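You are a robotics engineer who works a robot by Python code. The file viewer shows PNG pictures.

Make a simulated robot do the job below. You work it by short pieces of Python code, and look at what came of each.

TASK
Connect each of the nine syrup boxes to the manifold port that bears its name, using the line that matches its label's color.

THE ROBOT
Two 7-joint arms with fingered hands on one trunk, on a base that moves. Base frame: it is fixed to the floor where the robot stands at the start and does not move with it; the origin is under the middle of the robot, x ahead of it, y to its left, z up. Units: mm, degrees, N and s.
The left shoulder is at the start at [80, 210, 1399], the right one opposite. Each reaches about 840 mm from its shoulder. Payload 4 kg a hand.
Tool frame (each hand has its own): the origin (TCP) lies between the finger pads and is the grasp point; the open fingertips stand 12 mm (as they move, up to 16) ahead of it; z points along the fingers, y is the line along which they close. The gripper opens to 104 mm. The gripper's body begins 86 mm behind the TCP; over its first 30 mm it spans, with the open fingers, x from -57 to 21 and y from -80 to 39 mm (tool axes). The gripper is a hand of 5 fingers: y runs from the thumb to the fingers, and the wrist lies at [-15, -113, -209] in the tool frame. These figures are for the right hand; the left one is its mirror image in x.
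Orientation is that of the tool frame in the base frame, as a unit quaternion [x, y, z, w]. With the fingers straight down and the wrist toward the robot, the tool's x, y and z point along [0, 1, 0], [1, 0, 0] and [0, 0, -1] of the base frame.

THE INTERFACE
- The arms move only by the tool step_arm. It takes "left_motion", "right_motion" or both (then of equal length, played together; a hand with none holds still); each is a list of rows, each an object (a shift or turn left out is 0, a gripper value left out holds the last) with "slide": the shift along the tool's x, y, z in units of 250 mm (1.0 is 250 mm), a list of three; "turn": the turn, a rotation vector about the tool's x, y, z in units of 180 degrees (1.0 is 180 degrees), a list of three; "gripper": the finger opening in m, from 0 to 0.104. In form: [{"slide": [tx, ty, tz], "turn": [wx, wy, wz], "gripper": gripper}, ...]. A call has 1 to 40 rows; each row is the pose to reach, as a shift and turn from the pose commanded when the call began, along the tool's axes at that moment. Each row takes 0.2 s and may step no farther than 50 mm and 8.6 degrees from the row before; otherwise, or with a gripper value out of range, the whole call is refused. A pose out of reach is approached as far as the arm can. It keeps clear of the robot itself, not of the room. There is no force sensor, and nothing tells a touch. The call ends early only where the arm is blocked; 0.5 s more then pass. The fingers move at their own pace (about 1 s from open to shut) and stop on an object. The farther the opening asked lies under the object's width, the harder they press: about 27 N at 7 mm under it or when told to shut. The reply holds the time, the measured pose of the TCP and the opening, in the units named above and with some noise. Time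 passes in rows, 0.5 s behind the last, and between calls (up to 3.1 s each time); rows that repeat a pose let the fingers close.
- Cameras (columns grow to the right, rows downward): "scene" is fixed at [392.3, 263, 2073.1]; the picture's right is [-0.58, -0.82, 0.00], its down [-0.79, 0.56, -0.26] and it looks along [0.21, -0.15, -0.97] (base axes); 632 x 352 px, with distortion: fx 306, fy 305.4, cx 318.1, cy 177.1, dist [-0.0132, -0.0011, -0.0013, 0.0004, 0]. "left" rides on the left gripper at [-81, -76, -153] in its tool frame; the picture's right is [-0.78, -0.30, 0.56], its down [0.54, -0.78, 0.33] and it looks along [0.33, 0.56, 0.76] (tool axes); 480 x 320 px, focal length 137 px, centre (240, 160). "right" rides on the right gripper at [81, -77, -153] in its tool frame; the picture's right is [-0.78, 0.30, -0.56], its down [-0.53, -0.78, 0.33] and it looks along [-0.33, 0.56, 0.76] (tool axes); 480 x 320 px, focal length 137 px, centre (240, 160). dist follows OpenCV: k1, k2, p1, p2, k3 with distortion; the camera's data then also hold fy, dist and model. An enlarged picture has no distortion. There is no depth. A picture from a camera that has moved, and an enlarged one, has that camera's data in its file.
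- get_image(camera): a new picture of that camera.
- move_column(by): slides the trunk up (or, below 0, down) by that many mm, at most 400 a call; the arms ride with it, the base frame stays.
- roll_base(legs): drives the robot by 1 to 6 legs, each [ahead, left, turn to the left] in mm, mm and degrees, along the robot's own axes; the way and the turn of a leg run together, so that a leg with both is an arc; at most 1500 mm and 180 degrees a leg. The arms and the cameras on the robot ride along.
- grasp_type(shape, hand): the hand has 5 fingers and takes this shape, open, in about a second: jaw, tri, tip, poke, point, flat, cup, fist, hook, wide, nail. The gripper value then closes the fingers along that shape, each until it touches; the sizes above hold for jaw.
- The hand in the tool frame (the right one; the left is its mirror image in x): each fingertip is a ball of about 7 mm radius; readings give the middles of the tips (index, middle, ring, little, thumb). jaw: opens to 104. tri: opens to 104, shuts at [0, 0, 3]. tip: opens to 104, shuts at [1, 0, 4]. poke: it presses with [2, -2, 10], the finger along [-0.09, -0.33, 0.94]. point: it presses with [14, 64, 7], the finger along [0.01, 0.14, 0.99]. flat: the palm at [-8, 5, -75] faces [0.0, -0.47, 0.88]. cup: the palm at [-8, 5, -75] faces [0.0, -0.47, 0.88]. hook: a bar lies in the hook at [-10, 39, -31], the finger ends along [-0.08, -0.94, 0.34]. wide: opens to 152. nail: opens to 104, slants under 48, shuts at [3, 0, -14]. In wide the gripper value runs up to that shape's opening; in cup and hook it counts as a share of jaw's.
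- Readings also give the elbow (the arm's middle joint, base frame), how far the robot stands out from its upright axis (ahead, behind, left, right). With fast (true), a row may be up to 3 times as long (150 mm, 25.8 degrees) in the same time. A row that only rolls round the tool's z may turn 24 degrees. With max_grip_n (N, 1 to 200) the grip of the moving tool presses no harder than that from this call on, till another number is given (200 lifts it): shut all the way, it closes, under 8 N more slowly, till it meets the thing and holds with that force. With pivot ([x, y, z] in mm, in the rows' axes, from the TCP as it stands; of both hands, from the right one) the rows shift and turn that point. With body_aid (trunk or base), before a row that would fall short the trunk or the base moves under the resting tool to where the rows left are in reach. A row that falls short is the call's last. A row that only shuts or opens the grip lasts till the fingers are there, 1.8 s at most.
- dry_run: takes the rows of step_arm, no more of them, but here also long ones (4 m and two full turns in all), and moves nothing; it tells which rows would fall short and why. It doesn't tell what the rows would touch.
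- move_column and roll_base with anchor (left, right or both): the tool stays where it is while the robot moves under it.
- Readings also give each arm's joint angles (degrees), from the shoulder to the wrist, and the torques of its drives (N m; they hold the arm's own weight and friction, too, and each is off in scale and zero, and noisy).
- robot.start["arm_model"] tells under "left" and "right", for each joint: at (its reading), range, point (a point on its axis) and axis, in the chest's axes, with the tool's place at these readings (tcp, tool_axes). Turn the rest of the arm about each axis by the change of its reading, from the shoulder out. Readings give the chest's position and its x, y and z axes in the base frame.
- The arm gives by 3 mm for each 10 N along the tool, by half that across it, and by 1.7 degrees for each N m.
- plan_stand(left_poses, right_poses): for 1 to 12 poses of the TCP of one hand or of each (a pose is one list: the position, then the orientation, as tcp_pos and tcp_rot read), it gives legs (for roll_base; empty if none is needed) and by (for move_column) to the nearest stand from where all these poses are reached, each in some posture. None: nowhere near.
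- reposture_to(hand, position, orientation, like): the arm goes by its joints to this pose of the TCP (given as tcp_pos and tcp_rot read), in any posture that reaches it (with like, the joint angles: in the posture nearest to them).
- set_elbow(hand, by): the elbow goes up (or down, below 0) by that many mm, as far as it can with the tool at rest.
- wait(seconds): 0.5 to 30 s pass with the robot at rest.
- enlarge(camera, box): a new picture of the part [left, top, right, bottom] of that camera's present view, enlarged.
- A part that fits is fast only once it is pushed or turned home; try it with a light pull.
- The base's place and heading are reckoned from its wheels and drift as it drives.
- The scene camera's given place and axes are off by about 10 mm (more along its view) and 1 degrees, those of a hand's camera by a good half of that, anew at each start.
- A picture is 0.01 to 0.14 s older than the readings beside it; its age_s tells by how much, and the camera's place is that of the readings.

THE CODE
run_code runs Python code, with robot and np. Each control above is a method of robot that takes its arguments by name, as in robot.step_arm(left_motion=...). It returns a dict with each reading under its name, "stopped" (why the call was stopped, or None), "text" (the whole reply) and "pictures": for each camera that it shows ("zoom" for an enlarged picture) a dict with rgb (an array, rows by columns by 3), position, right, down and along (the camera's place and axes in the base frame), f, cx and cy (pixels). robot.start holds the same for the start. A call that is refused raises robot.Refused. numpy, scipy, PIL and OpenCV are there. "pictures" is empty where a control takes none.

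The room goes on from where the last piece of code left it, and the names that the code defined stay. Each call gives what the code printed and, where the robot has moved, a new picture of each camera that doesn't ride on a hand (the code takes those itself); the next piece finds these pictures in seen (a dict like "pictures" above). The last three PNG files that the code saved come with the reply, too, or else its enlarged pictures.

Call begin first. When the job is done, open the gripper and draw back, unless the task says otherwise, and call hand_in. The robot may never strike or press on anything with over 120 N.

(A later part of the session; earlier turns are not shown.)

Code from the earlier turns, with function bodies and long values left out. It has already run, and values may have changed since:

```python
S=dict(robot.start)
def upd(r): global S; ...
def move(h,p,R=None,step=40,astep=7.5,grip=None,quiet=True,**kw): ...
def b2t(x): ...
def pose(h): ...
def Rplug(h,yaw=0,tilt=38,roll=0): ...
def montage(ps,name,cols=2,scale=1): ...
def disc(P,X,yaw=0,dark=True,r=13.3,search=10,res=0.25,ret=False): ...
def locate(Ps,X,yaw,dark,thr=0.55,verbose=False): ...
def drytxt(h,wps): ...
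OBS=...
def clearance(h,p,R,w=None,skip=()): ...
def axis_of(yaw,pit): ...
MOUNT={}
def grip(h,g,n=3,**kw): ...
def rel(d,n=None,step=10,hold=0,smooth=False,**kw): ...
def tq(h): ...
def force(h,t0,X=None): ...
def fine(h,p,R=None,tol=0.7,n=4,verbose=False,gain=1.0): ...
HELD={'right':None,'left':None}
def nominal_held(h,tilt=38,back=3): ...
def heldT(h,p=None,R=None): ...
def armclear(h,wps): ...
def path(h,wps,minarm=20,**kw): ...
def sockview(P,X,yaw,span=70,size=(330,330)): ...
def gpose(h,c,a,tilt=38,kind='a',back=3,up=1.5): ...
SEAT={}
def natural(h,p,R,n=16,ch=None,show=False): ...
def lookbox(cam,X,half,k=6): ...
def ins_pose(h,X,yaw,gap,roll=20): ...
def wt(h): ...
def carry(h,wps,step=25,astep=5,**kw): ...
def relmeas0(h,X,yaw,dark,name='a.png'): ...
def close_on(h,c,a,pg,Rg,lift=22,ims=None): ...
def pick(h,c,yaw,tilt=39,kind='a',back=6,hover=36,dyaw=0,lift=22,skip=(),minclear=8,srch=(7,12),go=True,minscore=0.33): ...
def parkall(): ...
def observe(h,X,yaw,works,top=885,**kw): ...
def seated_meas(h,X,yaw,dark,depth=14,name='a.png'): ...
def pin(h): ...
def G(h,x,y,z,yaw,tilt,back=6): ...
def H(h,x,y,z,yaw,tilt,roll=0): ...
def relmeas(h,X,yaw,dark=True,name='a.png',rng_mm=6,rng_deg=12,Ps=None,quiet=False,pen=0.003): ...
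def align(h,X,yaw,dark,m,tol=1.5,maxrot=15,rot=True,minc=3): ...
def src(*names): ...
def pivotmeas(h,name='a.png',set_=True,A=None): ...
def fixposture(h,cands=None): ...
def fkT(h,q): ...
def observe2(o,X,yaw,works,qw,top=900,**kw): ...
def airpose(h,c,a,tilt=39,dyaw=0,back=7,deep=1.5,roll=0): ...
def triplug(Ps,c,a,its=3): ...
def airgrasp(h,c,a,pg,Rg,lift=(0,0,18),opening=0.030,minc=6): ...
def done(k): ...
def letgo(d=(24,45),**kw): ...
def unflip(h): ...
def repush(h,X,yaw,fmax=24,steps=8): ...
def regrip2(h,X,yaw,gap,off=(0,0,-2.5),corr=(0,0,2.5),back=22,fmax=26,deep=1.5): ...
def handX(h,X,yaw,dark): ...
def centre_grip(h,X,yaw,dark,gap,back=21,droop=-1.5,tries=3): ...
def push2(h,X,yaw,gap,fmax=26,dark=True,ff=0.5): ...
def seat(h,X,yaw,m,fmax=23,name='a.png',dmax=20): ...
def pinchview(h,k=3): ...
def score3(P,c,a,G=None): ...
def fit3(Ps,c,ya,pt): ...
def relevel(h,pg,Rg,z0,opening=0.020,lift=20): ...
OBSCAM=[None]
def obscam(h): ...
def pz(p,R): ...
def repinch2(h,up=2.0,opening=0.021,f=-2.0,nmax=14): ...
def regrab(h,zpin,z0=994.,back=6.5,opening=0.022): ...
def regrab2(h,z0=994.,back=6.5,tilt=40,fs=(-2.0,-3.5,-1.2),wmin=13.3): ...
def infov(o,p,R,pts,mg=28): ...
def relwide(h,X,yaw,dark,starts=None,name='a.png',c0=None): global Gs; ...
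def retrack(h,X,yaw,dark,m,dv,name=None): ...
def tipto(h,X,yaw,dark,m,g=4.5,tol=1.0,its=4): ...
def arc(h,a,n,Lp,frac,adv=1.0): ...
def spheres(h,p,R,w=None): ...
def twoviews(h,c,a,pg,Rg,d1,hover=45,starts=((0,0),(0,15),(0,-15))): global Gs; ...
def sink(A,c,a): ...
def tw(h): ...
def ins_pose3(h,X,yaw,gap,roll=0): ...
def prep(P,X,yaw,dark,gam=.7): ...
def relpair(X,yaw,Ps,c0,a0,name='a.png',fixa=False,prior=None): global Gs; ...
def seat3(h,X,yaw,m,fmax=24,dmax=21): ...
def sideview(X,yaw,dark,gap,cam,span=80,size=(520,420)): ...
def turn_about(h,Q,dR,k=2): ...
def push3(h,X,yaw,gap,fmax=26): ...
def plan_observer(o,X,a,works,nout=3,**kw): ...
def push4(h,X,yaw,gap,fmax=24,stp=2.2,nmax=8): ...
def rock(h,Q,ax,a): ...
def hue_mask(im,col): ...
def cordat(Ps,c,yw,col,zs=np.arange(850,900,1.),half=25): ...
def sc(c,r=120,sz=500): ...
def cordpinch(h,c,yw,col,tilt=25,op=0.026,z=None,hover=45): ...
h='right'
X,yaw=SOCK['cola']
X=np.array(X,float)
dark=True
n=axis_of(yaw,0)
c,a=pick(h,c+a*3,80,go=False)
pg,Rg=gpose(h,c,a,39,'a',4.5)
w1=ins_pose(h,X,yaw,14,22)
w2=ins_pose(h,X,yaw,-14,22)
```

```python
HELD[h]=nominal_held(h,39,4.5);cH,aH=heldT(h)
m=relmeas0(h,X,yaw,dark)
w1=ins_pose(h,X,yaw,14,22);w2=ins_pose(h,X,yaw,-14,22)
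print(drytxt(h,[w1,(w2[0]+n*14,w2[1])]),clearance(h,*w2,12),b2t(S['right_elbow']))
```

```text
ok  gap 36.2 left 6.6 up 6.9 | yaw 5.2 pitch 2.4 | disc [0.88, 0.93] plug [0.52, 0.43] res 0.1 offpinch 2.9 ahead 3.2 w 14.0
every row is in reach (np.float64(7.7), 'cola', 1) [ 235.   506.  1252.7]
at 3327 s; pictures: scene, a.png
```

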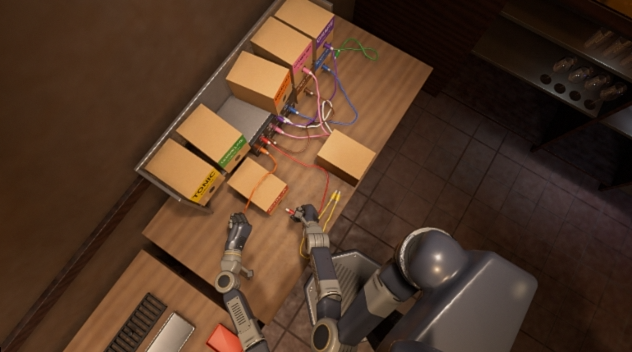

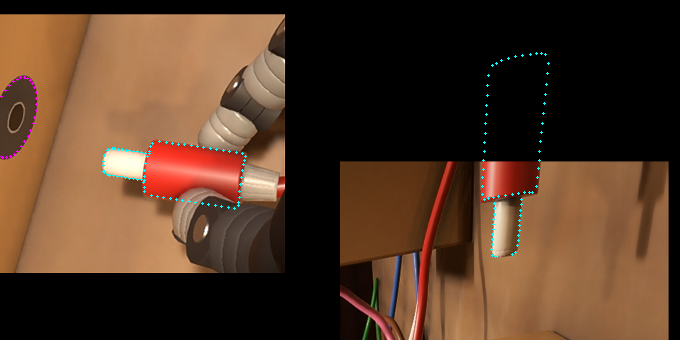

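```python
path(h,[w1],step=10,minclear=4)
m=relmeas0(h,X,yaw,dark)
```

```text
right at [570.6 274.2 887.7] err [-1.   1.3 -0.8] ang 0.2 clear (np.float64(23.3), 'table', 0) J [106, -59, -51, 87, -66, -20, 93] elbow [ 243.  495. 1244.]
ok  gap 13.4 left 2.0 up 1.2 | yaw 0.4 pitch 0.7 | disc [0.9, 0.92] plug [0.46, 0.49] res 0.1 offpinch 1.7 ahead 5.2 w 13.9
at 3334 s; pictures: scene, a.png
```

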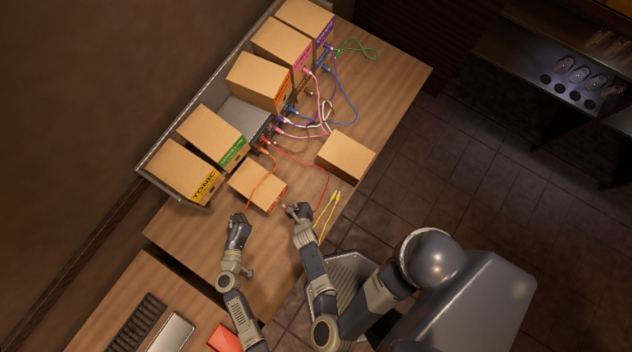

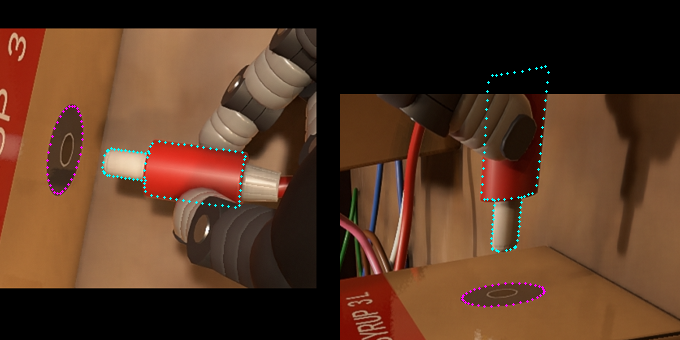

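```python
upd(robot.set_elbow(hand=h,by=-100));print(S['right_joint angles'],b2t(S['right_elbow']),wt(h))
m=relmeas(h,X,yaw,dark,name=None)
m=align(h,X,yaw,dark,m,maxrot=6,minc=4)
seat(h,X,yaw,m)
```

```text
[86.6, -34.1, -67.9, 86.6, -56.5, -46.1, 117.8] [ 155.9  411.4 1140.7] w 13.9 tips [[0.7, 11.2, 3.0], [0.3, -13.9, 2.4]]
ok  gap 13.2 left 1.7 up 1.2 | yaw 0.4 pitch 0.5 | disc [0.91, 0.92] plug [0.47, 0.49] res 0.1 offpinch 3.3 ahead 5.4 w 13.9
ok  gap 5.8 left -0.2 up -0.8 | yaw 0.2 pitch 0.9 | disc [0.91, 0.92] plug [0.5, 0.51] res 0.0 offpinch 1.2 ahead 4.4 w 13.9
push (N, depth, Fz) [(2, 3.2, 1), (5, 6.3, -1), (8, 6.9, -2), (12, 8.9, -3), (13, 9.6, 0), (18, 11.6, -2), (14, 16.8, 0), (12, 18.3, 1), (18, 19.6, -1)] F [17.8  0.7 -1.3] w 10.0 tips [[1.2, 10.9, 3.9], [-6.1, -12.5, 0.5]]
at 3354 s; pictures: scene, a.png
```

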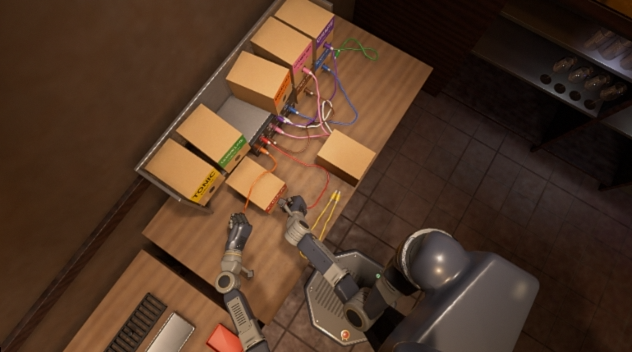

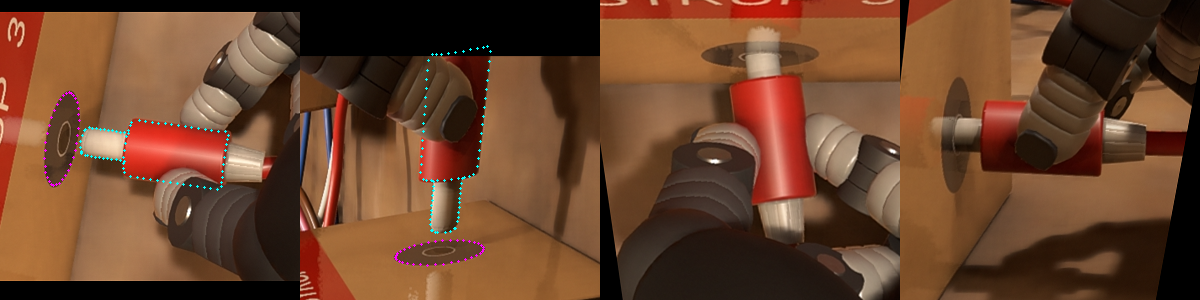

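```python
rel({h:-n*3.5},hold=1);print(force(h,SEAT['t0']),wt(h))
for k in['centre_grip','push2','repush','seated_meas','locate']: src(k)
```

```text
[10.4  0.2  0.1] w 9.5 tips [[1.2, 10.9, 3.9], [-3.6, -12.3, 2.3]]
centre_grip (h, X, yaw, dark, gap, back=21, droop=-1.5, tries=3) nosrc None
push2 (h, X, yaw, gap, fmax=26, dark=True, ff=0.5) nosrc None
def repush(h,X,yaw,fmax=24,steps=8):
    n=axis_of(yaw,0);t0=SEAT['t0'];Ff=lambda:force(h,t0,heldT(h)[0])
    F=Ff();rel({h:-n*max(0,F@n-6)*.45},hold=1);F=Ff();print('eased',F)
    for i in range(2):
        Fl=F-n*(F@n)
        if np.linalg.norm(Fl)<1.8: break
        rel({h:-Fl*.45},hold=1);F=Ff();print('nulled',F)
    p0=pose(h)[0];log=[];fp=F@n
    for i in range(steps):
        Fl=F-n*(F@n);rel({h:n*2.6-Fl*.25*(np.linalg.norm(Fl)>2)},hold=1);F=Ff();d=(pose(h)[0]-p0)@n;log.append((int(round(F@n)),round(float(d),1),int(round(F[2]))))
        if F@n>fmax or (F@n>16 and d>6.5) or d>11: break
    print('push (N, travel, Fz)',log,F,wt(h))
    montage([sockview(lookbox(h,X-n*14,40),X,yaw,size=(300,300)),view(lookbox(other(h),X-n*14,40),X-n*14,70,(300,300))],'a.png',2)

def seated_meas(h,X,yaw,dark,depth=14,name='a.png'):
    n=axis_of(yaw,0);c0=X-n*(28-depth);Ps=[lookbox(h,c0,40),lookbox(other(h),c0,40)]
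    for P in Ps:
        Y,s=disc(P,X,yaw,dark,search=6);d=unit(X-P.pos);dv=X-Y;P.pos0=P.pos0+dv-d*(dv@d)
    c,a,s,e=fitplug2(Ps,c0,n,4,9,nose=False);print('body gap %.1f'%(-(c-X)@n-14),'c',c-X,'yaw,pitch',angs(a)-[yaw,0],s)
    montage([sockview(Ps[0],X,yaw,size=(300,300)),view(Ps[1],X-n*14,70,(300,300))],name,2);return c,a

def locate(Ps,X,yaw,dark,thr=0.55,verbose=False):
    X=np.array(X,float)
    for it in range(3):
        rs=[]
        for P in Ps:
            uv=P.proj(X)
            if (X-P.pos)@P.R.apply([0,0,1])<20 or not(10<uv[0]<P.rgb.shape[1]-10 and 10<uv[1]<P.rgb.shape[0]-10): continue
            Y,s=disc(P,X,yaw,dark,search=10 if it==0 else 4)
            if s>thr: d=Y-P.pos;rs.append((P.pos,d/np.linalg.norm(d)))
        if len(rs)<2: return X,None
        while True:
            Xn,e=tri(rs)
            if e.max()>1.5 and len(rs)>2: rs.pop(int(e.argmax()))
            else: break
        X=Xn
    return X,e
at 3357 s; pictures: scene
```

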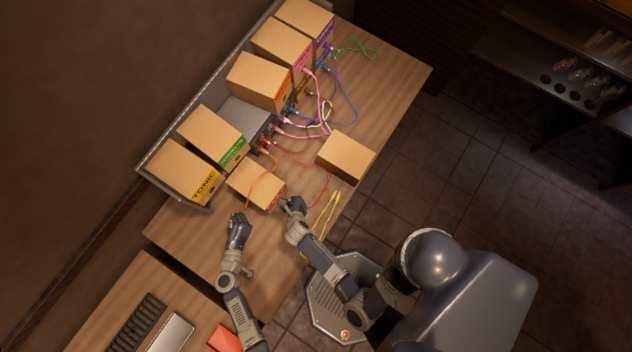

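```python
rel({h:-n*2.5},hold=1);print(force(h,SEAT['t0']),wt(h))
Ps=[lookbox(k,X+n*8,45) for k in('right','left','scene')]
for P in Ps: print(disc(P,X+n*10,yaw,True,search=10))
Xn,e=locate(Ps[:2],X+n*10,yaw,True,thr=.45);print(Xn,e)
c,a=seated_meas(h,Xn,yaw,True,depth=7)
import dis,inspect
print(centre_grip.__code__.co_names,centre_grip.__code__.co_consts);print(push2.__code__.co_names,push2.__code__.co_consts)
```

```text
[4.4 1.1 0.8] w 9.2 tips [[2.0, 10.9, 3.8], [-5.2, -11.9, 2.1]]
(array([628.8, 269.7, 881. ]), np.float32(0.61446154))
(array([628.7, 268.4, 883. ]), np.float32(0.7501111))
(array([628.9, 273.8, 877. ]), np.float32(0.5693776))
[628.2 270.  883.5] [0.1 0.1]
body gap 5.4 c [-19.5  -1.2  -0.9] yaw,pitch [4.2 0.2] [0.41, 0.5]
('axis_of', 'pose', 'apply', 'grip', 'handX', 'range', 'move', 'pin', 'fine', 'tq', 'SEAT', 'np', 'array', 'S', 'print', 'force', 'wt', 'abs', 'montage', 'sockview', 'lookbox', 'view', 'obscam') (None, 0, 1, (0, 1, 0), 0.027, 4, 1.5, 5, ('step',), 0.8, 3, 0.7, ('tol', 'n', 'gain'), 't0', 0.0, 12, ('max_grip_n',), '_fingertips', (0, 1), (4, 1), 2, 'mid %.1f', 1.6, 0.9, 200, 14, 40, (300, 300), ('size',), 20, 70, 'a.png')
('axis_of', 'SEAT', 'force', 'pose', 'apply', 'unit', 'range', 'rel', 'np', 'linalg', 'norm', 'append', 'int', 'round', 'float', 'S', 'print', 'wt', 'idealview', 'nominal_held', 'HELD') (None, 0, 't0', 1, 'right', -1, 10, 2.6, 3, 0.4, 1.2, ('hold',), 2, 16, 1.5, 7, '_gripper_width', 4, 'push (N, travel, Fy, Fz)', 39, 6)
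at 3366 s; pictures: scene, a.png
```

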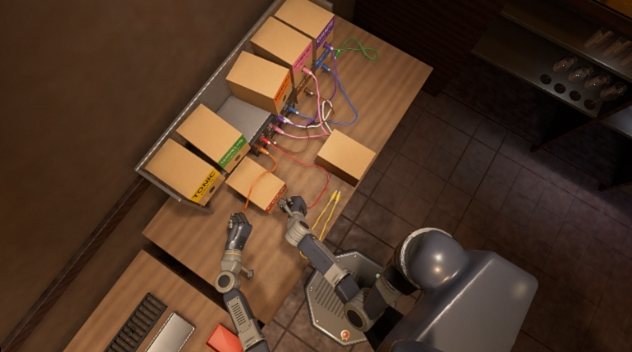

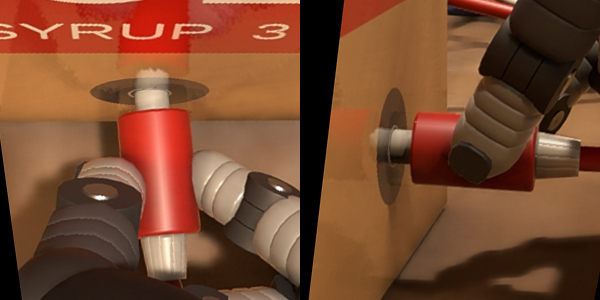

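```python
X=Xn;SEAT['X']=X;OBS['cola']=([627,202,850],[816,334,982])
centre_grip(h,X,yaw,True,5.4)
print('right cam',pose(h)[0]+pose(h)[1].apply(MOUNT[h][0]))
for x_,y_,yw,tl in[(685,310,-90,35),(690,315,-90,50),(690,315,-70,45),(695,320,-110,50),(700,320,-90,60)]:
    pg,Rg=G('left',x_,y_,988,yw,tl,back=0);print(x_,y_,yw,tl,clearance('left',pg,Rg,4,('cola',)),armclear('left',[(pg+[0,0,10],Rg)]),natural('left',pg,Rg))
```

```text
socket shift [-0.2  0.7 -0.1] score 0.62
[-26.    0.5  -2.1] [ 0.4 -0.6 -0.8] w 11.6 tips [[0.7, 9.6, 4.8], [-0.1, -16.2, 3.2]] mid -3.3
[-26.5   3.4  -2.7] [ 0.1 -0.4  2.1] w 10.3 tips [[0.9, 12.0, 3.7], [-0.3, -12.1, 3.7]] mid -0.0
w 9.6 tips [[0.9, 10.6, 3.9], [-1.0, -12.0, 3.8]] [ 0.8 -0.6  1.3]
right cam [ 574.3  284.2 1070.4]
685 310 -90 35 (np.float64(80.4), 'lemon', 3) (-6, 176) [ -4.3  41.7 -52.3  58.2  22.3 -38.7  61.9]
690 315 -90 50 (np.float64(77.0), 'tonic', 4) (17, 176) [ -1.8  35.6 -44.9  55.6  43.1 -25.5  41.4]
690 315 -70 45 (np.float64(90.1), 'tonic', 3) (-16, 171) [ -4.6  36.1 -55.8  62.5  -7.5 -39.1 105.4]
695 320 -110 50 (np.float64(50.2), 'tonic', 15) (49, 181) [-11.1  44.5 -19.7  35.   72.  -45.2 -12. ]
700 320 -90 60 (np.float64(67.0), 'tonic', 4) (38, 175) [  7.4  43.9 -72.2  48.8 100.7  -9.8  11. ]
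at 3386 s; pictures: scene, a.png
```

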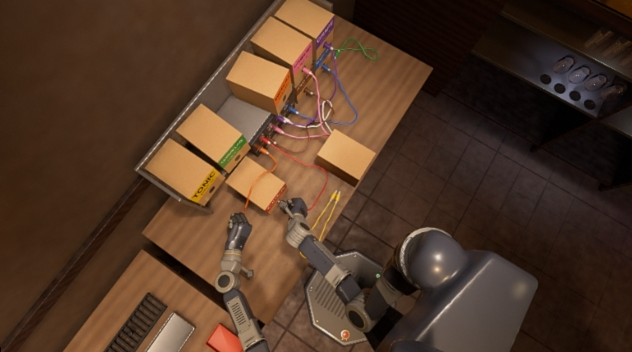

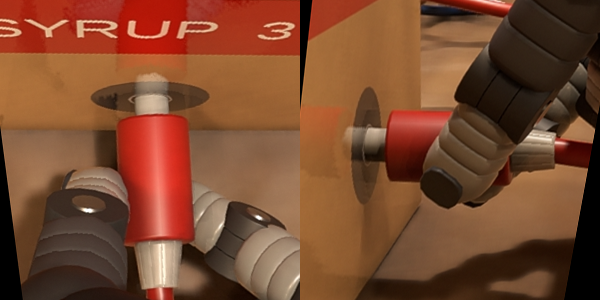

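```python
centre_grip(h,X,yaw,True,5.4,back=20,droop=1.0)
```

```text
socket shift [-1.1 -0.5 -0.3] score 0.59
[-27.3  -1.3   0.4] [ 1.  -0.1 -1.1] w 11.1 tips [[0.7, 10.2, 4.1], [-0.4, -17.3, 3.2]] mid -3.6
[-26.5   1.1   1.3] [ 1. -0. -1.] w 9.8 tips [[0.4, 11.6, 4.1], [0.7, -15.1, 2.2]] mid -1.8
w 9.5 tips [[0.4, 11.6, 4.1], [0.2, -14.0, 3.4]] [ 3.6 -0.5 -2.5]
at 3405 s; pictures: scene, a.png
```

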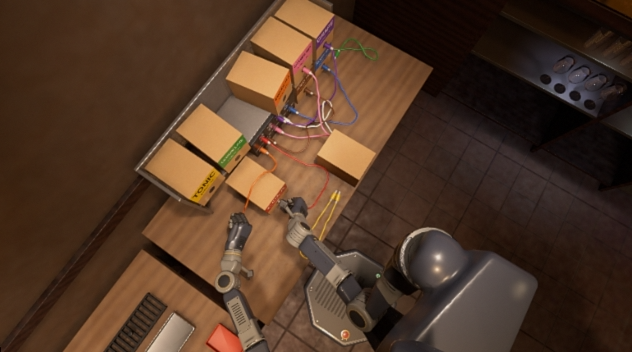

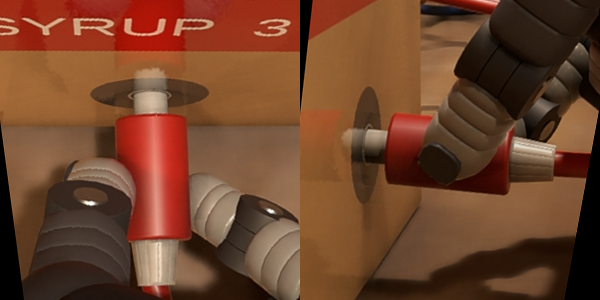

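```python
pg,Rg=G('left',698,312,988,-108,52,back=0)
p,R=pose('left')
path('left',[(p+[0,30,80],R),(pg+[0,60,70],Rg),(pg+[0,0,25],Rg)],quiet=True,step=20,minarm=15)
tl0=tq('left');log=[]
for i in range(14):
    rel({'left':[0,0,-3]},hold=1);F=force('left',tl0);log.append((round(pose('left')[0][2]),F.round().tolist()))
    if F[2]<-18: break
print(log,wt('left'))
montage([sc([680,290,990],130)],'a.png',1)
```

```text
[(1015, [1.0, -1.0, -0.0]), (1012, [-0.0, 0.0, -1.0]), (1010, [-0.0, 0.0, -1.0]), (1006, [1.0, -1.0, -2.0]), (1000, [-2.0, 1.0, -0.0]), (999, [-2.0, 3.0, -0.0]), (998, [-0.0, -1.0, -5.0]), (996, [2.0, -3.0, -7.0]), (996, [3.0, -4.0, -11.0]), (994, [2.0, -3.0, -13.0]), (994, [3.0, -4.0, -16.0]), (993, [4.0, -6.0, -20.0])] w 0.0 tips [[-6.6, -22.1, -8.9], [2.2, 15.5, -6.2]]
at 3427 s; pictures: scene, a.png
```

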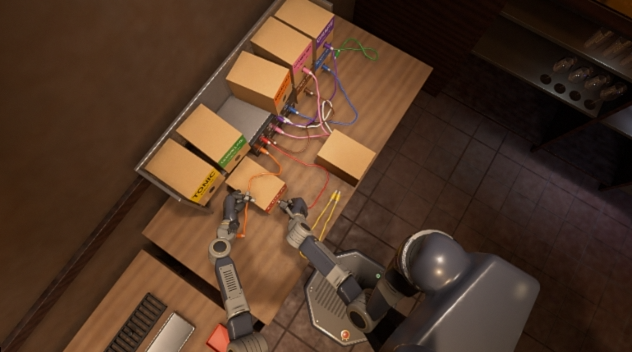

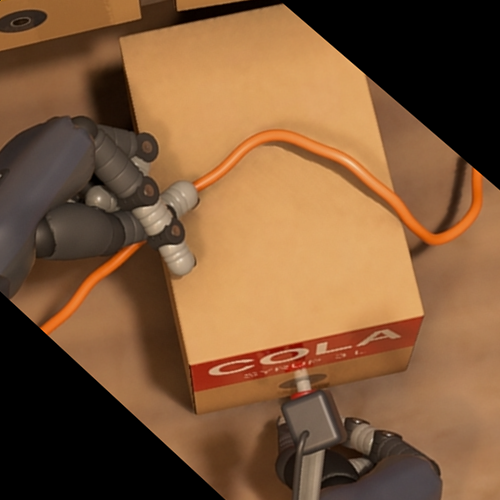

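```python
OBSCAM[0]='scene'
push2(h,X,yaw,5.4,fmax=26,dark=True)
print(force('left',tl0))
```

```text
push (N, travel, Fy, Fz) [(7, 2.6, 0, -3), (9, 2.7, 1, -1), (12, 4.8, 1, -2), (16, 6.5, 0, -2), (17, 8.2, -1, -3)] w 5.1 tips [[1.2, 11.8, 4.6], [-1.8, -10.0, 2.0]]
[  4.2  -7.2 -17.9]
at 3435 s; pictures: scene, a.png
```

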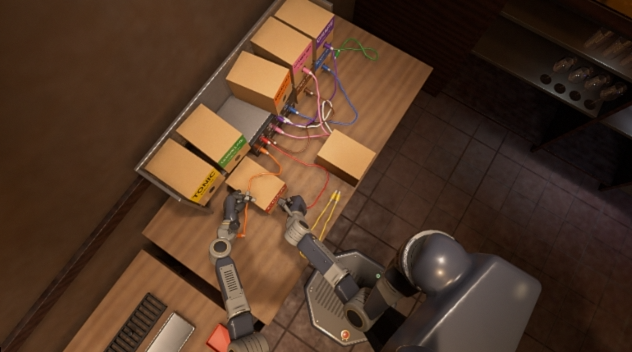

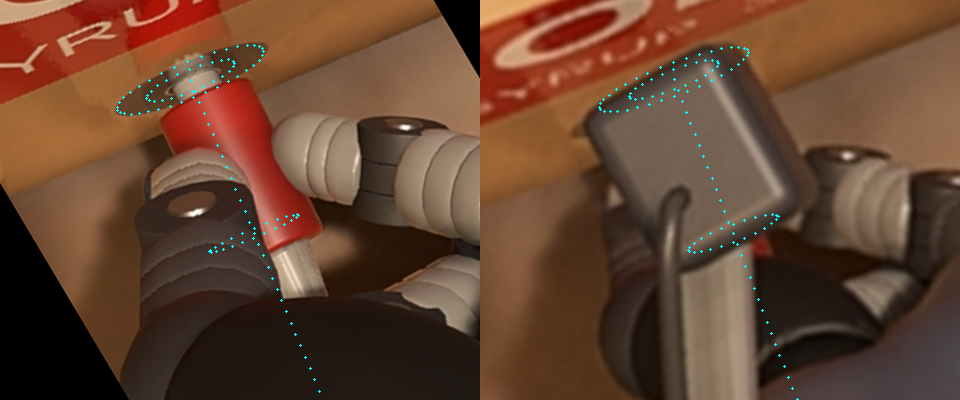

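```python
rel({h:-n*5},hold=1);print(force(h,SEAT['t0']),wt(h))
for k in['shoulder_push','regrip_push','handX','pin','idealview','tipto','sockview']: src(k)
montage([sockview(lookbox(h,X-n*14,40),X,yaw,size=(400,400))],'a.png',1)
```

```text
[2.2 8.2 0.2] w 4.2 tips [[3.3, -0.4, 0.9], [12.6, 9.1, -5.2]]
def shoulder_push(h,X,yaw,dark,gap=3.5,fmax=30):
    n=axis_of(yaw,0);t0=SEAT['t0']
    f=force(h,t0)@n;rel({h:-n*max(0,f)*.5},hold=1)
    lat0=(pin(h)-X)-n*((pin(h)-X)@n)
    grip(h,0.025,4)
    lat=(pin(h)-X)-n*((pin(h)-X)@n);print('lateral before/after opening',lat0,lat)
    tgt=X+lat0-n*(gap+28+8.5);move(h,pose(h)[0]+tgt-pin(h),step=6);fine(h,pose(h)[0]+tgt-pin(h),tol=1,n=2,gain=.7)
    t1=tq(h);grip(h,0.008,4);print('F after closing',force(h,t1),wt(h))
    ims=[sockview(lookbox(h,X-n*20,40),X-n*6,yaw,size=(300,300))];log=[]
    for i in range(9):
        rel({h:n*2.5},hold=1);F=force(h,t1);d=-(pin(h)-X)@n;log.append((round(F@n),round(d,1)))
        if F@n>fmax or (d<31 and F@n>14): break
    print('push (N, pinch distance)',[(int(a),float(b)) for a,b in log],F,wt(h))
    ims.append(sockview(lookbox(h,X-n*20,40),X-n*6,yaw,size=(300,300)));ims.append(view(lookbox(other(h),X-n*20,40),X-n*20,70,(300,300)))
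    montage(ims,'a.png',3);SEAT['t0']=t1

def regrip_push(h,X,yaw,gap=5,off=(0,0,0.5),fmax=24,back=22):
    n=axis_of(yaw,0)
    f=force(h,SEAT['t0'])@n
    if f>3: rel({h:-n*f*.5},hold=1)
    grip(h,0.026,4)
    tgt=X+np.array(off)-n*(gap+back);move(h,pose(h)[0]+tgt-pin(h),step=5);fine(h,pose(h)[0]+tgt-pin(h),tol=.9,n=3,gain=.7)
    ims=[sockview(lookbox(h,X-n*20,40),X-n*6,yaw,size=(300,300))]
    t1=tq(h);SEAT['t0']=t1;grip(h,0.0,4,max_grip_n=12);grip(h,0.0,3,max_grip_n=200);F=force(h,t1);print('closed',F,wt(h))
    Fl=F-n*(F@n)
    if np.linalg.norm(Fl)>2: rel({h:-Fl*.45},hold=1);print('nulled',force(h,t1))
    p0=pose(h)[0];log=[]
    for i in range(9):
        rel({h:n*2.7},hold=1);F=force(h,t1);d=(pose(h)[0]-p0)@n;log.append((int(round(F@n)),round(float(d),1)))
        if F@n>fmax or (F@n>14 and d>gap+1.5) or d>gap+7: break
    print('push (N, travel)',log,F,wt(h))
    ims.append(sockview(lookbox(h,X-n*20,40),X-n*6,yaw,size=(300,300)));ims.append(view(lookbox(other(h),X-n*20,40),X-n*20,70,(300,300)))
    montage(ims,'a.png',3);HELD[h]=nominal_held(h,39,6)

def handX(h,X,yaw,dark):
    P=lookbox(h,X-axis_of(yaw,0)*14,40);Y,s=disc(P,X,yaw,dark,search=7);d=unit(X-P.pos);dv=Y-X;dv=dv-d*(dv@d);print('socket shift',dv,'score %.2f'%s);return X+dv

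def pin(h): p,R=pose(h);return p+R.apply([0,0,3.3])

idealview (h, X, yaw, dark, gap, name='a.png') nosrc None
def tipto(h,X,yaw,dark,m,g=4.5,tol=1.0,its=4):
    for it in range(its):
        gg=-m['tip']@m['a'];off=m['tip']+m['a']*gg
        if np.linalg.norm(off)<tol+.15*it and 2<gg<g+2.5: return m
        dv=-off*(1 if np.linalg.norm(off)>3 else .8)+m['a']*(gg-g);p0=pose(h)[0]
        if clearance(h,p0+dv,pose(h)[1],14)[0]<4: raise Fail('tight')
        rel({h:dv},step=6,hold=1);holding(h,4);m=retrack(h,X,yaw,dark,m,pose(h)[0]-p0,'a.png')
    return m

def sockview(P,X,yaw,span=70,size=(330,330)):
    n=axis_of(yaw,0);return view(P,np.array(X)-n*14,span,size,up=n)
at 3439 s; pictures: scene, a.png
```

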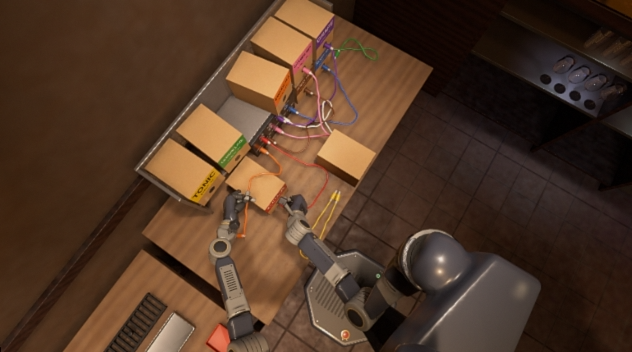

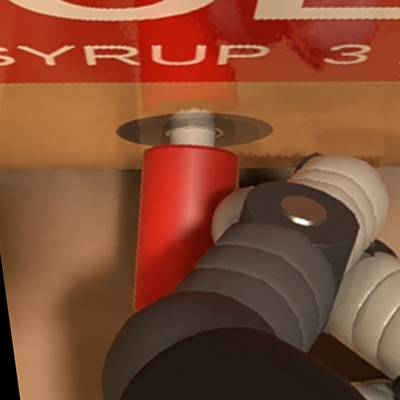

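```python
rel({h:[-1,-5,7]},step=4,hold=1);grip(h,0.029,4);print(force(h,SEAT['t0']),wt(h))
P=lookbox(h,X-n*14,40);montage([sockview(P,X,yaw,size=(400,400))],'a.png',1);print(pin(h)-X)
```

```text
[ 4.2 -0.6 -2.8] w 27.3 tips [[0.5, 22.1, 3.6], [0.0, -22.4, 2.4]]
[-18.4  -6.7  13.5]
at 3448 s; pictures: scene, a.png
```

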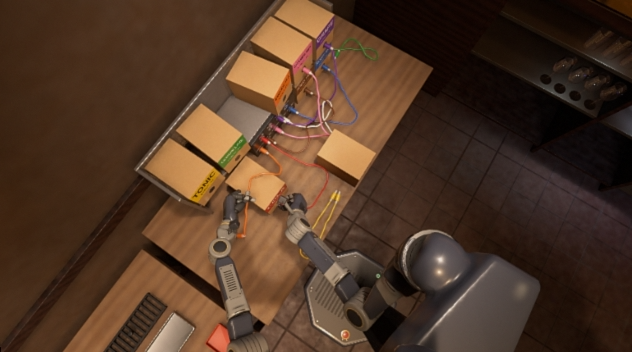

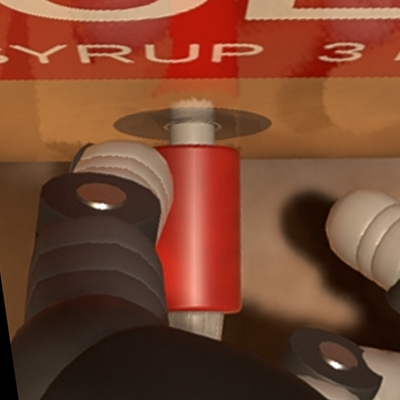

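```python
def onaxis(h,X,yaw,d,dz=0,tol=.8,nn=3):
    tgt=X-axis_of(yaw,0)*d+[0,0,dz];move(h,pose(h)[0]+tgt-pin(h),step=6);fine(h,pose(h)[0]+tgt-pin(h),tol=tol,n=nn,gain=.7)
def sv2(h,X,yaw,sz=330): n=axis_of(yaw,0);return sockview(lookbox(h,X-n*20,42),X-n*8,yaw,span=76,size=(sz,sz))
rel({h:[-20,4,0]},step=6)
Xh=handX(h,X,yaw,True)
onaxis(h,Xh,yaw,41,-.5);im1=sv2(h,Xh,yaw)
t1=tq(h);grip(h,0.016,2);grip(h,0.007,4,max_grip_n=200);print(pin(h)-Xh,force(h,t1),wt(h))
montage([im1,sv2(h,Xh,yaw)],'a.png',2)
```

```text
socket shift [-0.4 -1.4 -0.1] score 0.71
[-40.7   1.    0.2] [ 0.4 -1.2 -2. ] w 9.1 tips [[1.1, 7.6, 2.8], [-0.6, -11.5, 1.6]]
at 3462 s; pictures: scene, a.png
```

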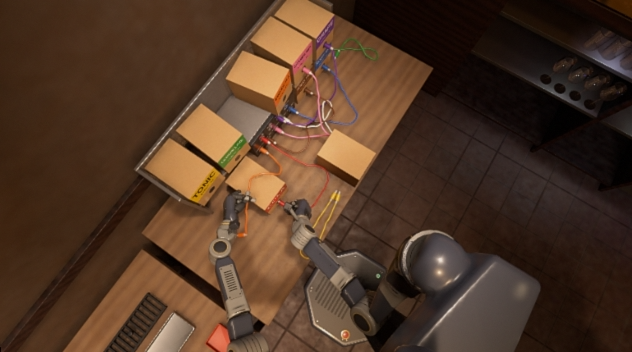

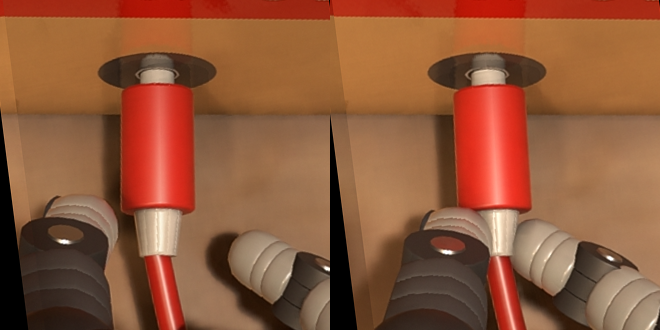

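```python
def spush(h,X,yaw,t1,fmax=26,dend=32.5,N=10,dz=-.5):
    n=axis_of(yaw,0);log=[]
    for i in range(N):
        v=pin(h)-X-[0,0,dz];lat=v-n*(v@n);rel({h:n*2.4-lat*.5*(np.linalg.norm(lat)>.8)},hold=1);F=force(h,t1);v=pin(h)-X;d=-v@n;lat=v+n*d
        log.append((int(round(F@n)),round(float(d),1),round(float(lat[1]),1),round(float(lat[2]),1)))
        if F@n>fmax or (d<dend and F@n>14) or d<dend-4: break
    print('push (N, dist, y, z)',log,F,wt(h));SEAT.update(t0=t1,h=h,X=X,yaw=yaw)
spush(h,Xh,yaw,t1)
montage([sv2(h,Xh,yaw,400)],'a.png',1);print(force('left',tl0))
```

```text
push (N, dist, y, z) [(3, 41.1, -0.0, 0.3), (7, 38.3, -0.1, -0.5), (8, 38.4, 0.1, 0.0), (11, 37.1, -0.6, -0.3), (14, 35.0, -0.5, -0.7), (12, 32.5, -0.9, 0.0), (15, 31.2, -0.8, 0.3)] [15.1 -0.6 -5. ] w 5.2 tips [[0.7, 11.2, 4.6], [-9.9, -12.4, 2.0]]
[  2.3  -5.1 -15.3]
at 3473 s; pictures: scene, a.png
```

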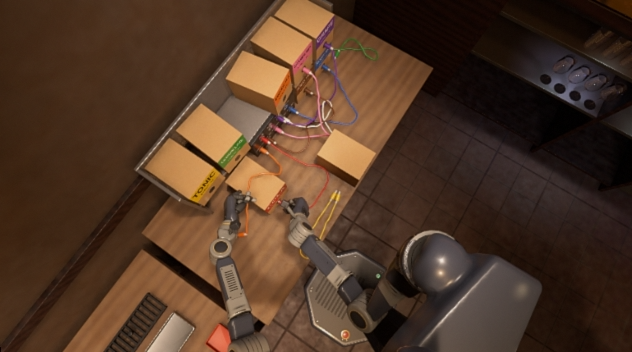

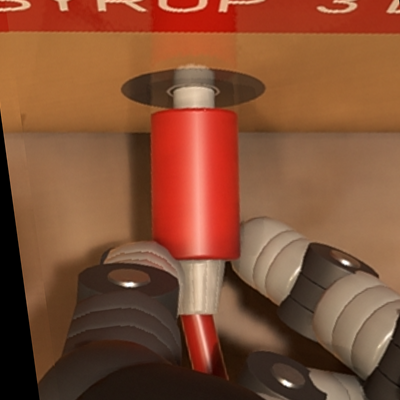

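```python
grip(h,0.0,4,max_grip_n=200);print(force(h,t1),wt(h));im1=sv2(h,Xh,yaw,400)
spush(h,Xh,yaw,t1,fmax=24,dend=27,N=2,dz=-1)
montage([im1,sv2(h,Xh,yaw,400)],'a.png',2);print(force('left',tl0))
```

```text
[13.7  0.9 -4.1] w 2.9 tips [[1.9, 9.3, 4.2], [-10.0, -9.0, 0.5]]
push (N, dist, y, z) [(18, 29.4, -1.0, -0.4), (17, 27.9, -2.5, -1.1)] [17.4  1.6 -4. ] w 3.3 tips [[1.9, 9.3, 4.2], [-11.1, -9.6, 0.7]]
[  1.8  -3.4 -13.2]
at 3483 s; pictures: scene, a.png
```

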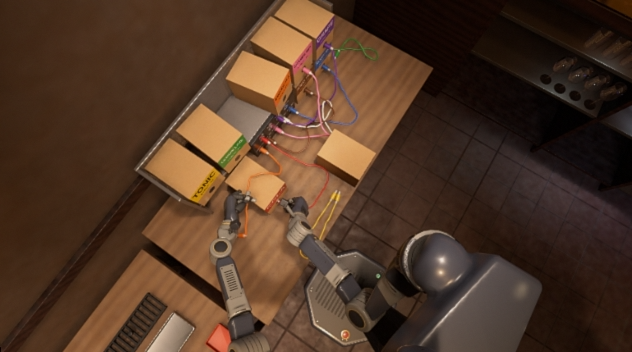

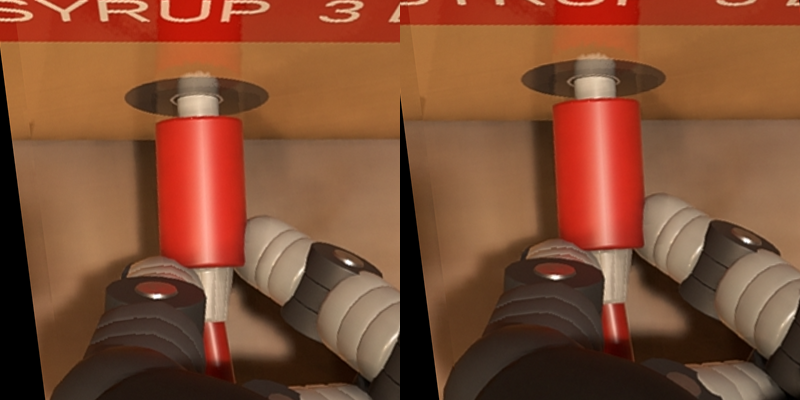

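```python
rel({h:-n*8},step=3,hold=1);print(force(h,t1),wt(h))
rel({'left':[0,10,55]},step=12,hold=1)
upd(robot.grasp_type(shape='fist',hand='left'));grip('left',0.0,3)
print(np.array(S['left_fingertips']).round())
p,R=pose('left');print(p,R.as_matrix().round(2))
montage([sc([680,320,1030],150),sv2(h,Xh,yaw,500)],'a.png',2)
```

```text
[ 8.7  2.2 -6. ] w 2.8 tips [[1.9, 9.3, 4.2], [-10.0, -9.1, 1.3]]
[[ -6.  -5. -58.]
 [  9.  -7. -57.]
 [ 25. -10. -64.]
 [ 37. -10. -67.]
 [-20.  18. -19.]]
[ 700.6  323.9 1035.6] [[ 0.2  0.9 -0.2]
 [ 0.6 -0.3 -0.8]
 [-0.8 -0.  -0.6]]
at 3493 s; pictures: scene, a.png
```

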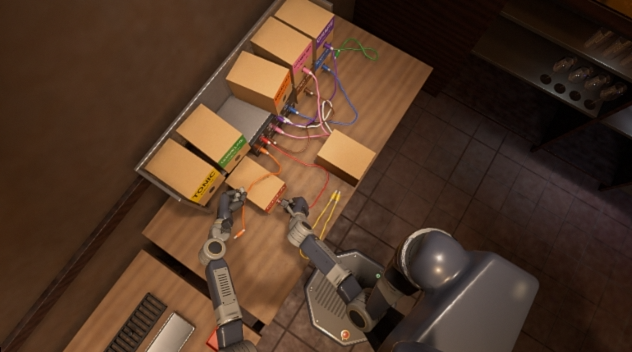

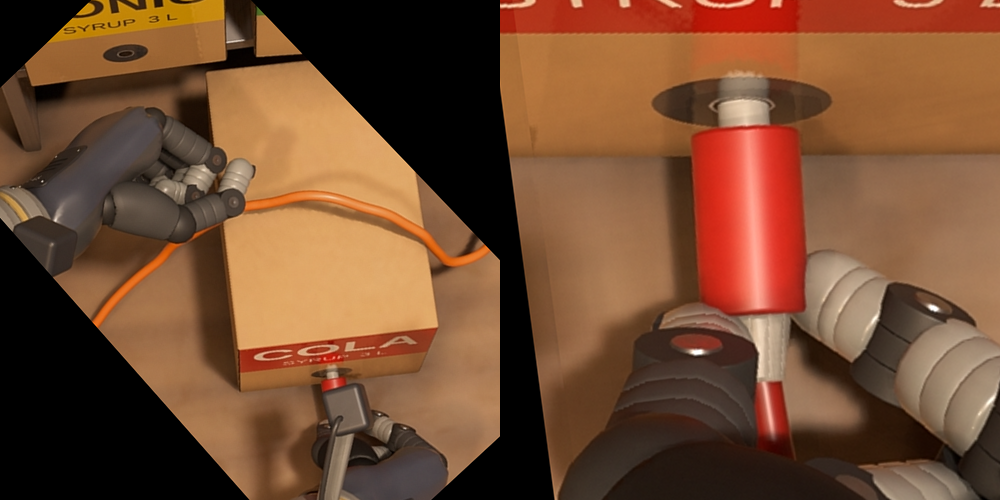

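```python
tg=np.array([680,250,1035.]);print(armclear('left',[(tg,R),(tg-[0,0,30],R)]),clearance('left',tg-[0,0,25],R,4,('cola',)))
move('left',tg,R,step=15)
tl0=tq('left');log=[]
for i in range(22):
    rel({'left':[0,0,-3]},hold=1);F=force('left',tl0,pose('left')[0]+[30,60,-20]);log.append((round(pose('left')[0][2]),F.round().tolist()))
    if F[2]<-36: break
print(log)
montage([sc([680,290,1000],150),sv2(h,Xh,yaw,500)],'a.png',2)
```

```text
(56, 176) (np.float64(61.7), 'lemon', 15)
STOPPED: stopped in row 2 (left hand): the arm was blocked; the commanded pose is now the measured one
[(1033, [-0.0, 0.0, -1.0]), (1030, [0.0, -0.0, -1.0]), (1027, [-1.0, 0.0, -1.0]), (1024, [-1.0, 1.0, -0.0]), (1020, [-1.0, 0.0, -0.0]), (1017, [-2.0, 1.0, 0.0]), (1015, [0.0, -0.0, -1.0]), (1012, [-2.0, 2.0, 0.0]), (1009, [-3.0, 2.0, 0.0]), (1006, [-2.0, 0.0, -0.0]), (1003, [-1.0, 0.0, -3.0]), (1002, [-3.0, 2.0, -3.0]), (1000, [-0.0, 0.0, -7.0]), (998, [3.0, -2.0, -11.0]), (996, [3.0, -2.0, -14.0]), (996, [3.0, -1.0, -16.0]), (996, [4.0, -3.0, -20.0]), (994, [10.0, -9.0, -27.0]), (992, [10.0, -8.0, -29.0]), (992, [11.0, -9.0, -32.0]), (992, [13.0, -11.0, -36.0]), (991, [-2.0, 4.0, -10.0])]
at 3515 s; pictures: scene, a.png
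```

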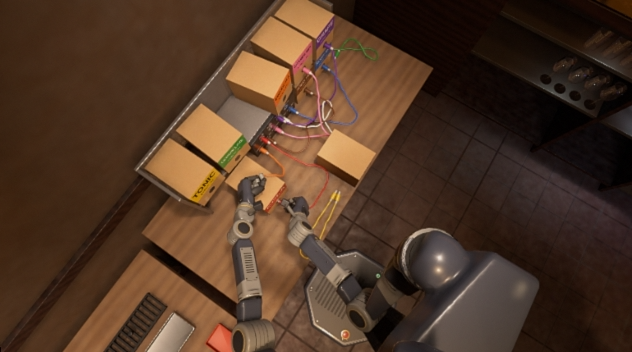

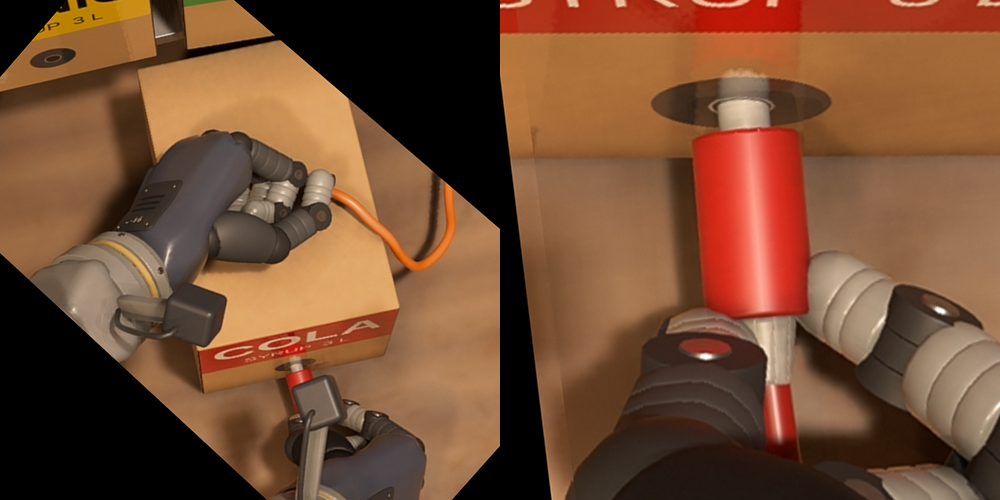

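```python
log=[]
for i in range(6):
    rel({'left':[-1.2,0.5,-2.7]},hold=1);F=force('left',tl0,pose('left')[0]+[30,60,-20]);log.append((round(pose('left')[0][2]),F.round().tolist()))
    if F[2]<-26: break
print(log)
Xh=handX(h,Xh+n*3.5,yaw,True);print(pin(h)-Xh)
spush(h,Xh+[0,.5,0],yaw,t1,fmax=26,dend=24,N=6,dz=-1)
montage([sv2(h,Xh,yaw,400)],'a.png',1);print(force('left',tl0,pose('left')[0]+[30,60,-20]))
```

```text
[(992, [-14.0, 8.0, -8.0]), (991, [-15.0, 10.0, -9.0]), (990, [-18.0, 12.0, -12.0]), (989, [-20.0, 14.0, -13.0]), (989, [-24.0, 17.0, -14.0]), (989, [-23.0, 14.0, -19.0])]
socket shift [-2.   0.2 -0.6] score 0.68
[-30.5  -2.9  -0.1]
push (N, dist, y, z) [(14, 30.0, -4.3, -0.0), (17, 30.3, -4.9, 0.5), (22, 29.8, -4.5, 0.5), (26, 28.8, -3.1, -0.0), (27, 26.4, -3.7, 0.6)] [ 27.6   9.4 -11.6] w 2.6 tips [[2.1, 7.6, 4.7], [-13.3, -8.0, -0.4]]
[-23.1   7.7 -18.8]
at 3523 s; pictures: scene, a.png
```

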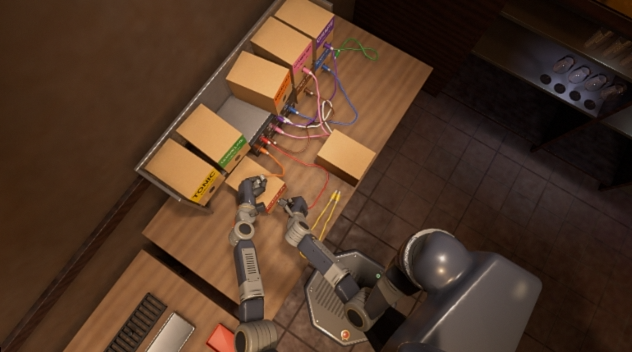

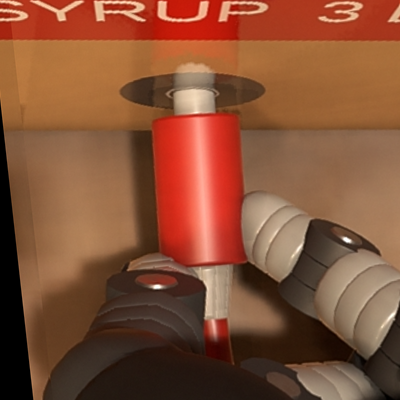

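```python
rel({h:-n*13+np.array([0,-3,2.])},step=3,hold=1);print(force(h,t1),wt(h))
grip(h,0.027,4);print(force(h,t1),wt(h),pin(h)-Xh)
Xh=handX(h,Xh,yaw,True);onaxis(h,Xh,yaw,42,0);im1=sv2(h,Xh,yaw,400)
montage([im1],'a.png',1)
```

```text
[ 5.   7.5 -4.8] w 2.3 tips [[2.0, 7.1, 4.3], [-12.9, -8.5, 1.5]]
[-2.2  1.4  1.1] w 28.1 tips [[0.2, 21.1, 4.2], [0.1, -21.6, 2.9]] [-29.3   6.3  -1.8]
socket shift [-0.4  1.2 -0.2] score 0.61
at 3529 s; pictures: scene, a.png
```

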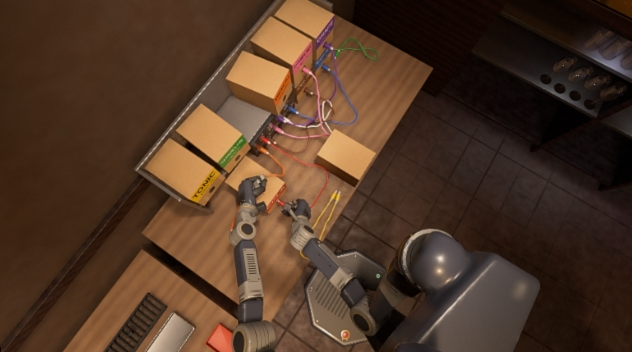

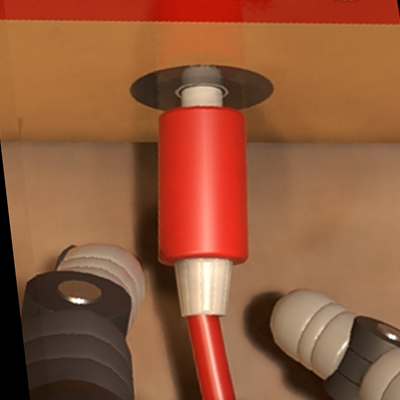

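```python
R2=Rplug(h,yaw,54,12);p2=Xh-n*42-R2.apply([0,0,3.3])
print(clearance(h,p2+n*25,R2,14),drytxt(h,[(p2,R2),(p2+n*35,R2)]),armclear(h,[(p2,R2),(p2+n*25,R2)]))
move(h,p2,R2,step=6,astep=4)
Xh=handX(h,Xh,yaw,True);onaxis(h,Xh-R2.apply([0,-1.2,0]),yaw,24,-.5)
t1=tq(h);grip(h,0.022,1);grip(h,0.0,4,max_grip_n=12);w1=S[h+'_gripper_width'];grip(h,0.0,4,max_grip_n=200);print(w1,wt(h),force(h,t1),pin(h)-Xh)
montage([sv2(h,Xh,yaw,400)],'a.png',1)
```

```text
(np.float64(6.3), 'table', 10) every row is in reach (59, 140)
socket shift [ 0.6 -0.1  0.4] score 0.64
13.3 w 11.3 tips [[2.4, 9.8, 3.2], [0.6, -13.6, 2.6]] [-0.  -1.5 -3. ] [-23.4   1.2   1.5]
at 3540 s; pictures: scene, a.png
```

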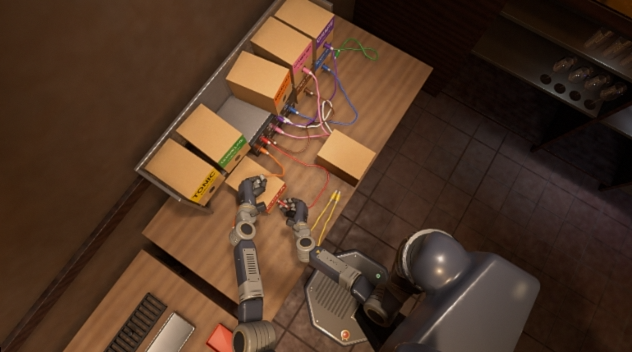

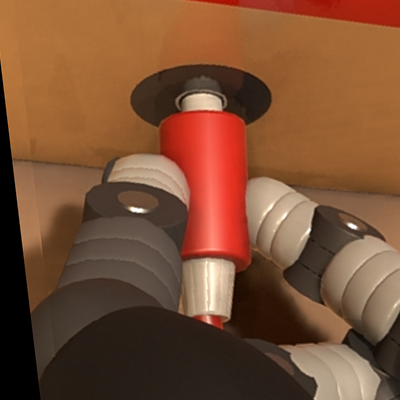

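```python
grip(h,0.026,3);onaxis(h,Xh-R2.apply([0,-1.6,0]),yaw,24.5,-2.3)
t1=tq(h);grip(h,0.022,1);grip(h,0.0,4,max_grip_n=12);w1=S[h+'_gripper_width'];grip(h,0.0,4,max_grip_n=200);print(w1,wt(h),force(h,t1),pin(h)-Xh)
montage([sv2(h,Xh,yaw,400)],'a.png',1)
```

```text
7.1 w 4.1 tips [[0.6, 8.1, 3.4], [-1.3, -15.4, 2.7]] [-0.1 -0.4  1. ] [-23.9  -1.1  -2.6]
at 3553 s; pictures: scene, a.png
```

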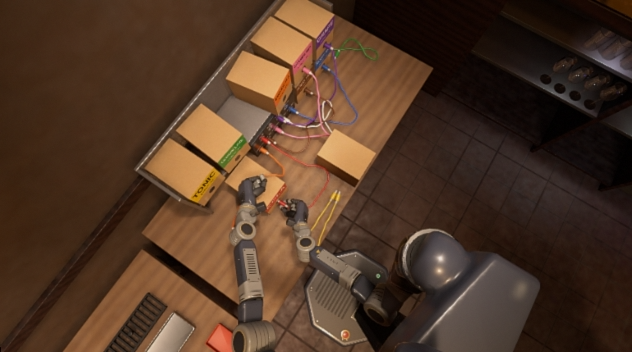

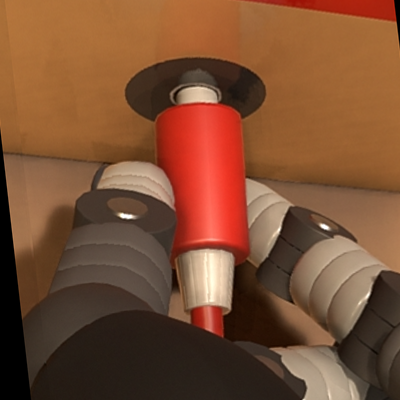

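```python
def dither(h,X,yaw,t1,f0=15,fmax=22,r=2.2,loops=2):
    n=axis_of(yaw,0);e1=np.array([-n[1],n[0],0]);e2=np.array([0,0,1.]);log=[];p0=pose(h)[0];SEAT.update(t0=t1,h=h,X=X,yaw=yaw)
    def st(tag):
        F=force(h,t1);d=(pose(h)[0]-p0)@n;log.append((tag,int(round(F@n)),round(float(d),1),int(round(F@e1)),int(round(F[2]))));return F@n
    for i in range(7):
        rel({h:n*2.4},hold=1);f=st('p')
        if f>f0: break
    prev=np.zeros(3);fp=f
    for k in range(loops*4):
        o=r*(np.cos(k*np.pi/2)*e1+np.sin(k*np.pi/2)*e2);rel({h:o-prev+n*(1.0 if f<fmax-3 else 0)},hold=1);prev=o;f=st(k)
        if f<fp-4.5: break
        fp=f
    rel({h:-prev},hold=1);st('c');print(log,wt(h))
dither(h,Xh,yaw,t1,loops=1)
montage([sv2(h,Xh,yaw,400)],'a.png',1)
```

```text
[('p', 6, 0.1, -1, 0), ('p', 9, 0.6, -1, 1), ('p', 15, 1.3, -2, -3), (0, 15, 2.6, -1, -2), (1, 13, 3.2, -2, 2), (2, 21, 4.0, -4, -2), (3, 16, 3.5, -2, -4), ('c', 13, 3.6, -1, 2)] w 2.4 tips [[1.1, 6.3, 3.8], [-4.2, -12.9, 2.1]]
at 3559 s; pictures: scene, a.png
```

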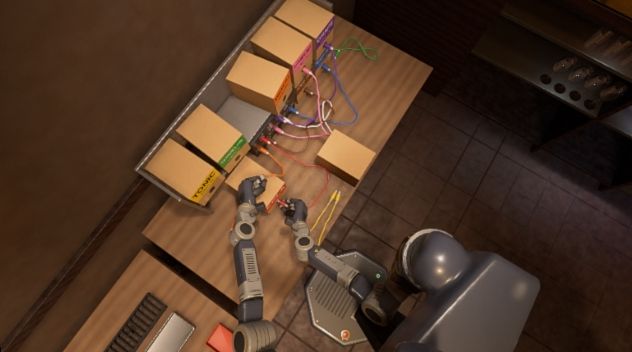

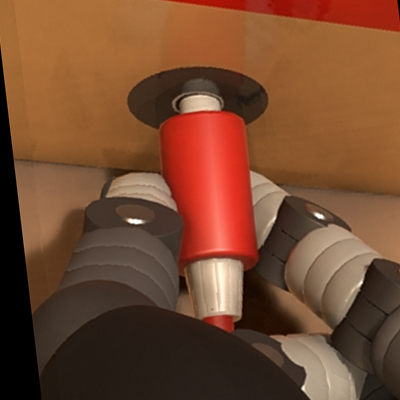

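```python
rel({h:-n*7},step=3,hold=1);grip(h,0.027,3)
Xh=handX(h,Xh,yaw,True);onaxis(h,Xh+[0,.8,0],yaw,25,0.3)
t1=tq(h);grip(h,0.022,1);grip(h,0.0,4,max_grip_n=12);w1=S[h+'_gripper_width'];grip(h,0.0,4,max_grip_n=200);print(w1,wt(h),force(h,t1),pin(h)-Xh)
montage([sv2(h,Xh,yaw,400)],'a.png',1)
```

```text
socket shift [-0.9 -0.7 -0.3] score 0.55
14.3 w 11.6 tips [[0.9, 10.8, 2.8], [0.3, -12.0, 2.0]] [ 0.  -0.6 -2.5] [-26.7   2.6   2.5]
at 3569 s; pictures: scene, a.png
```

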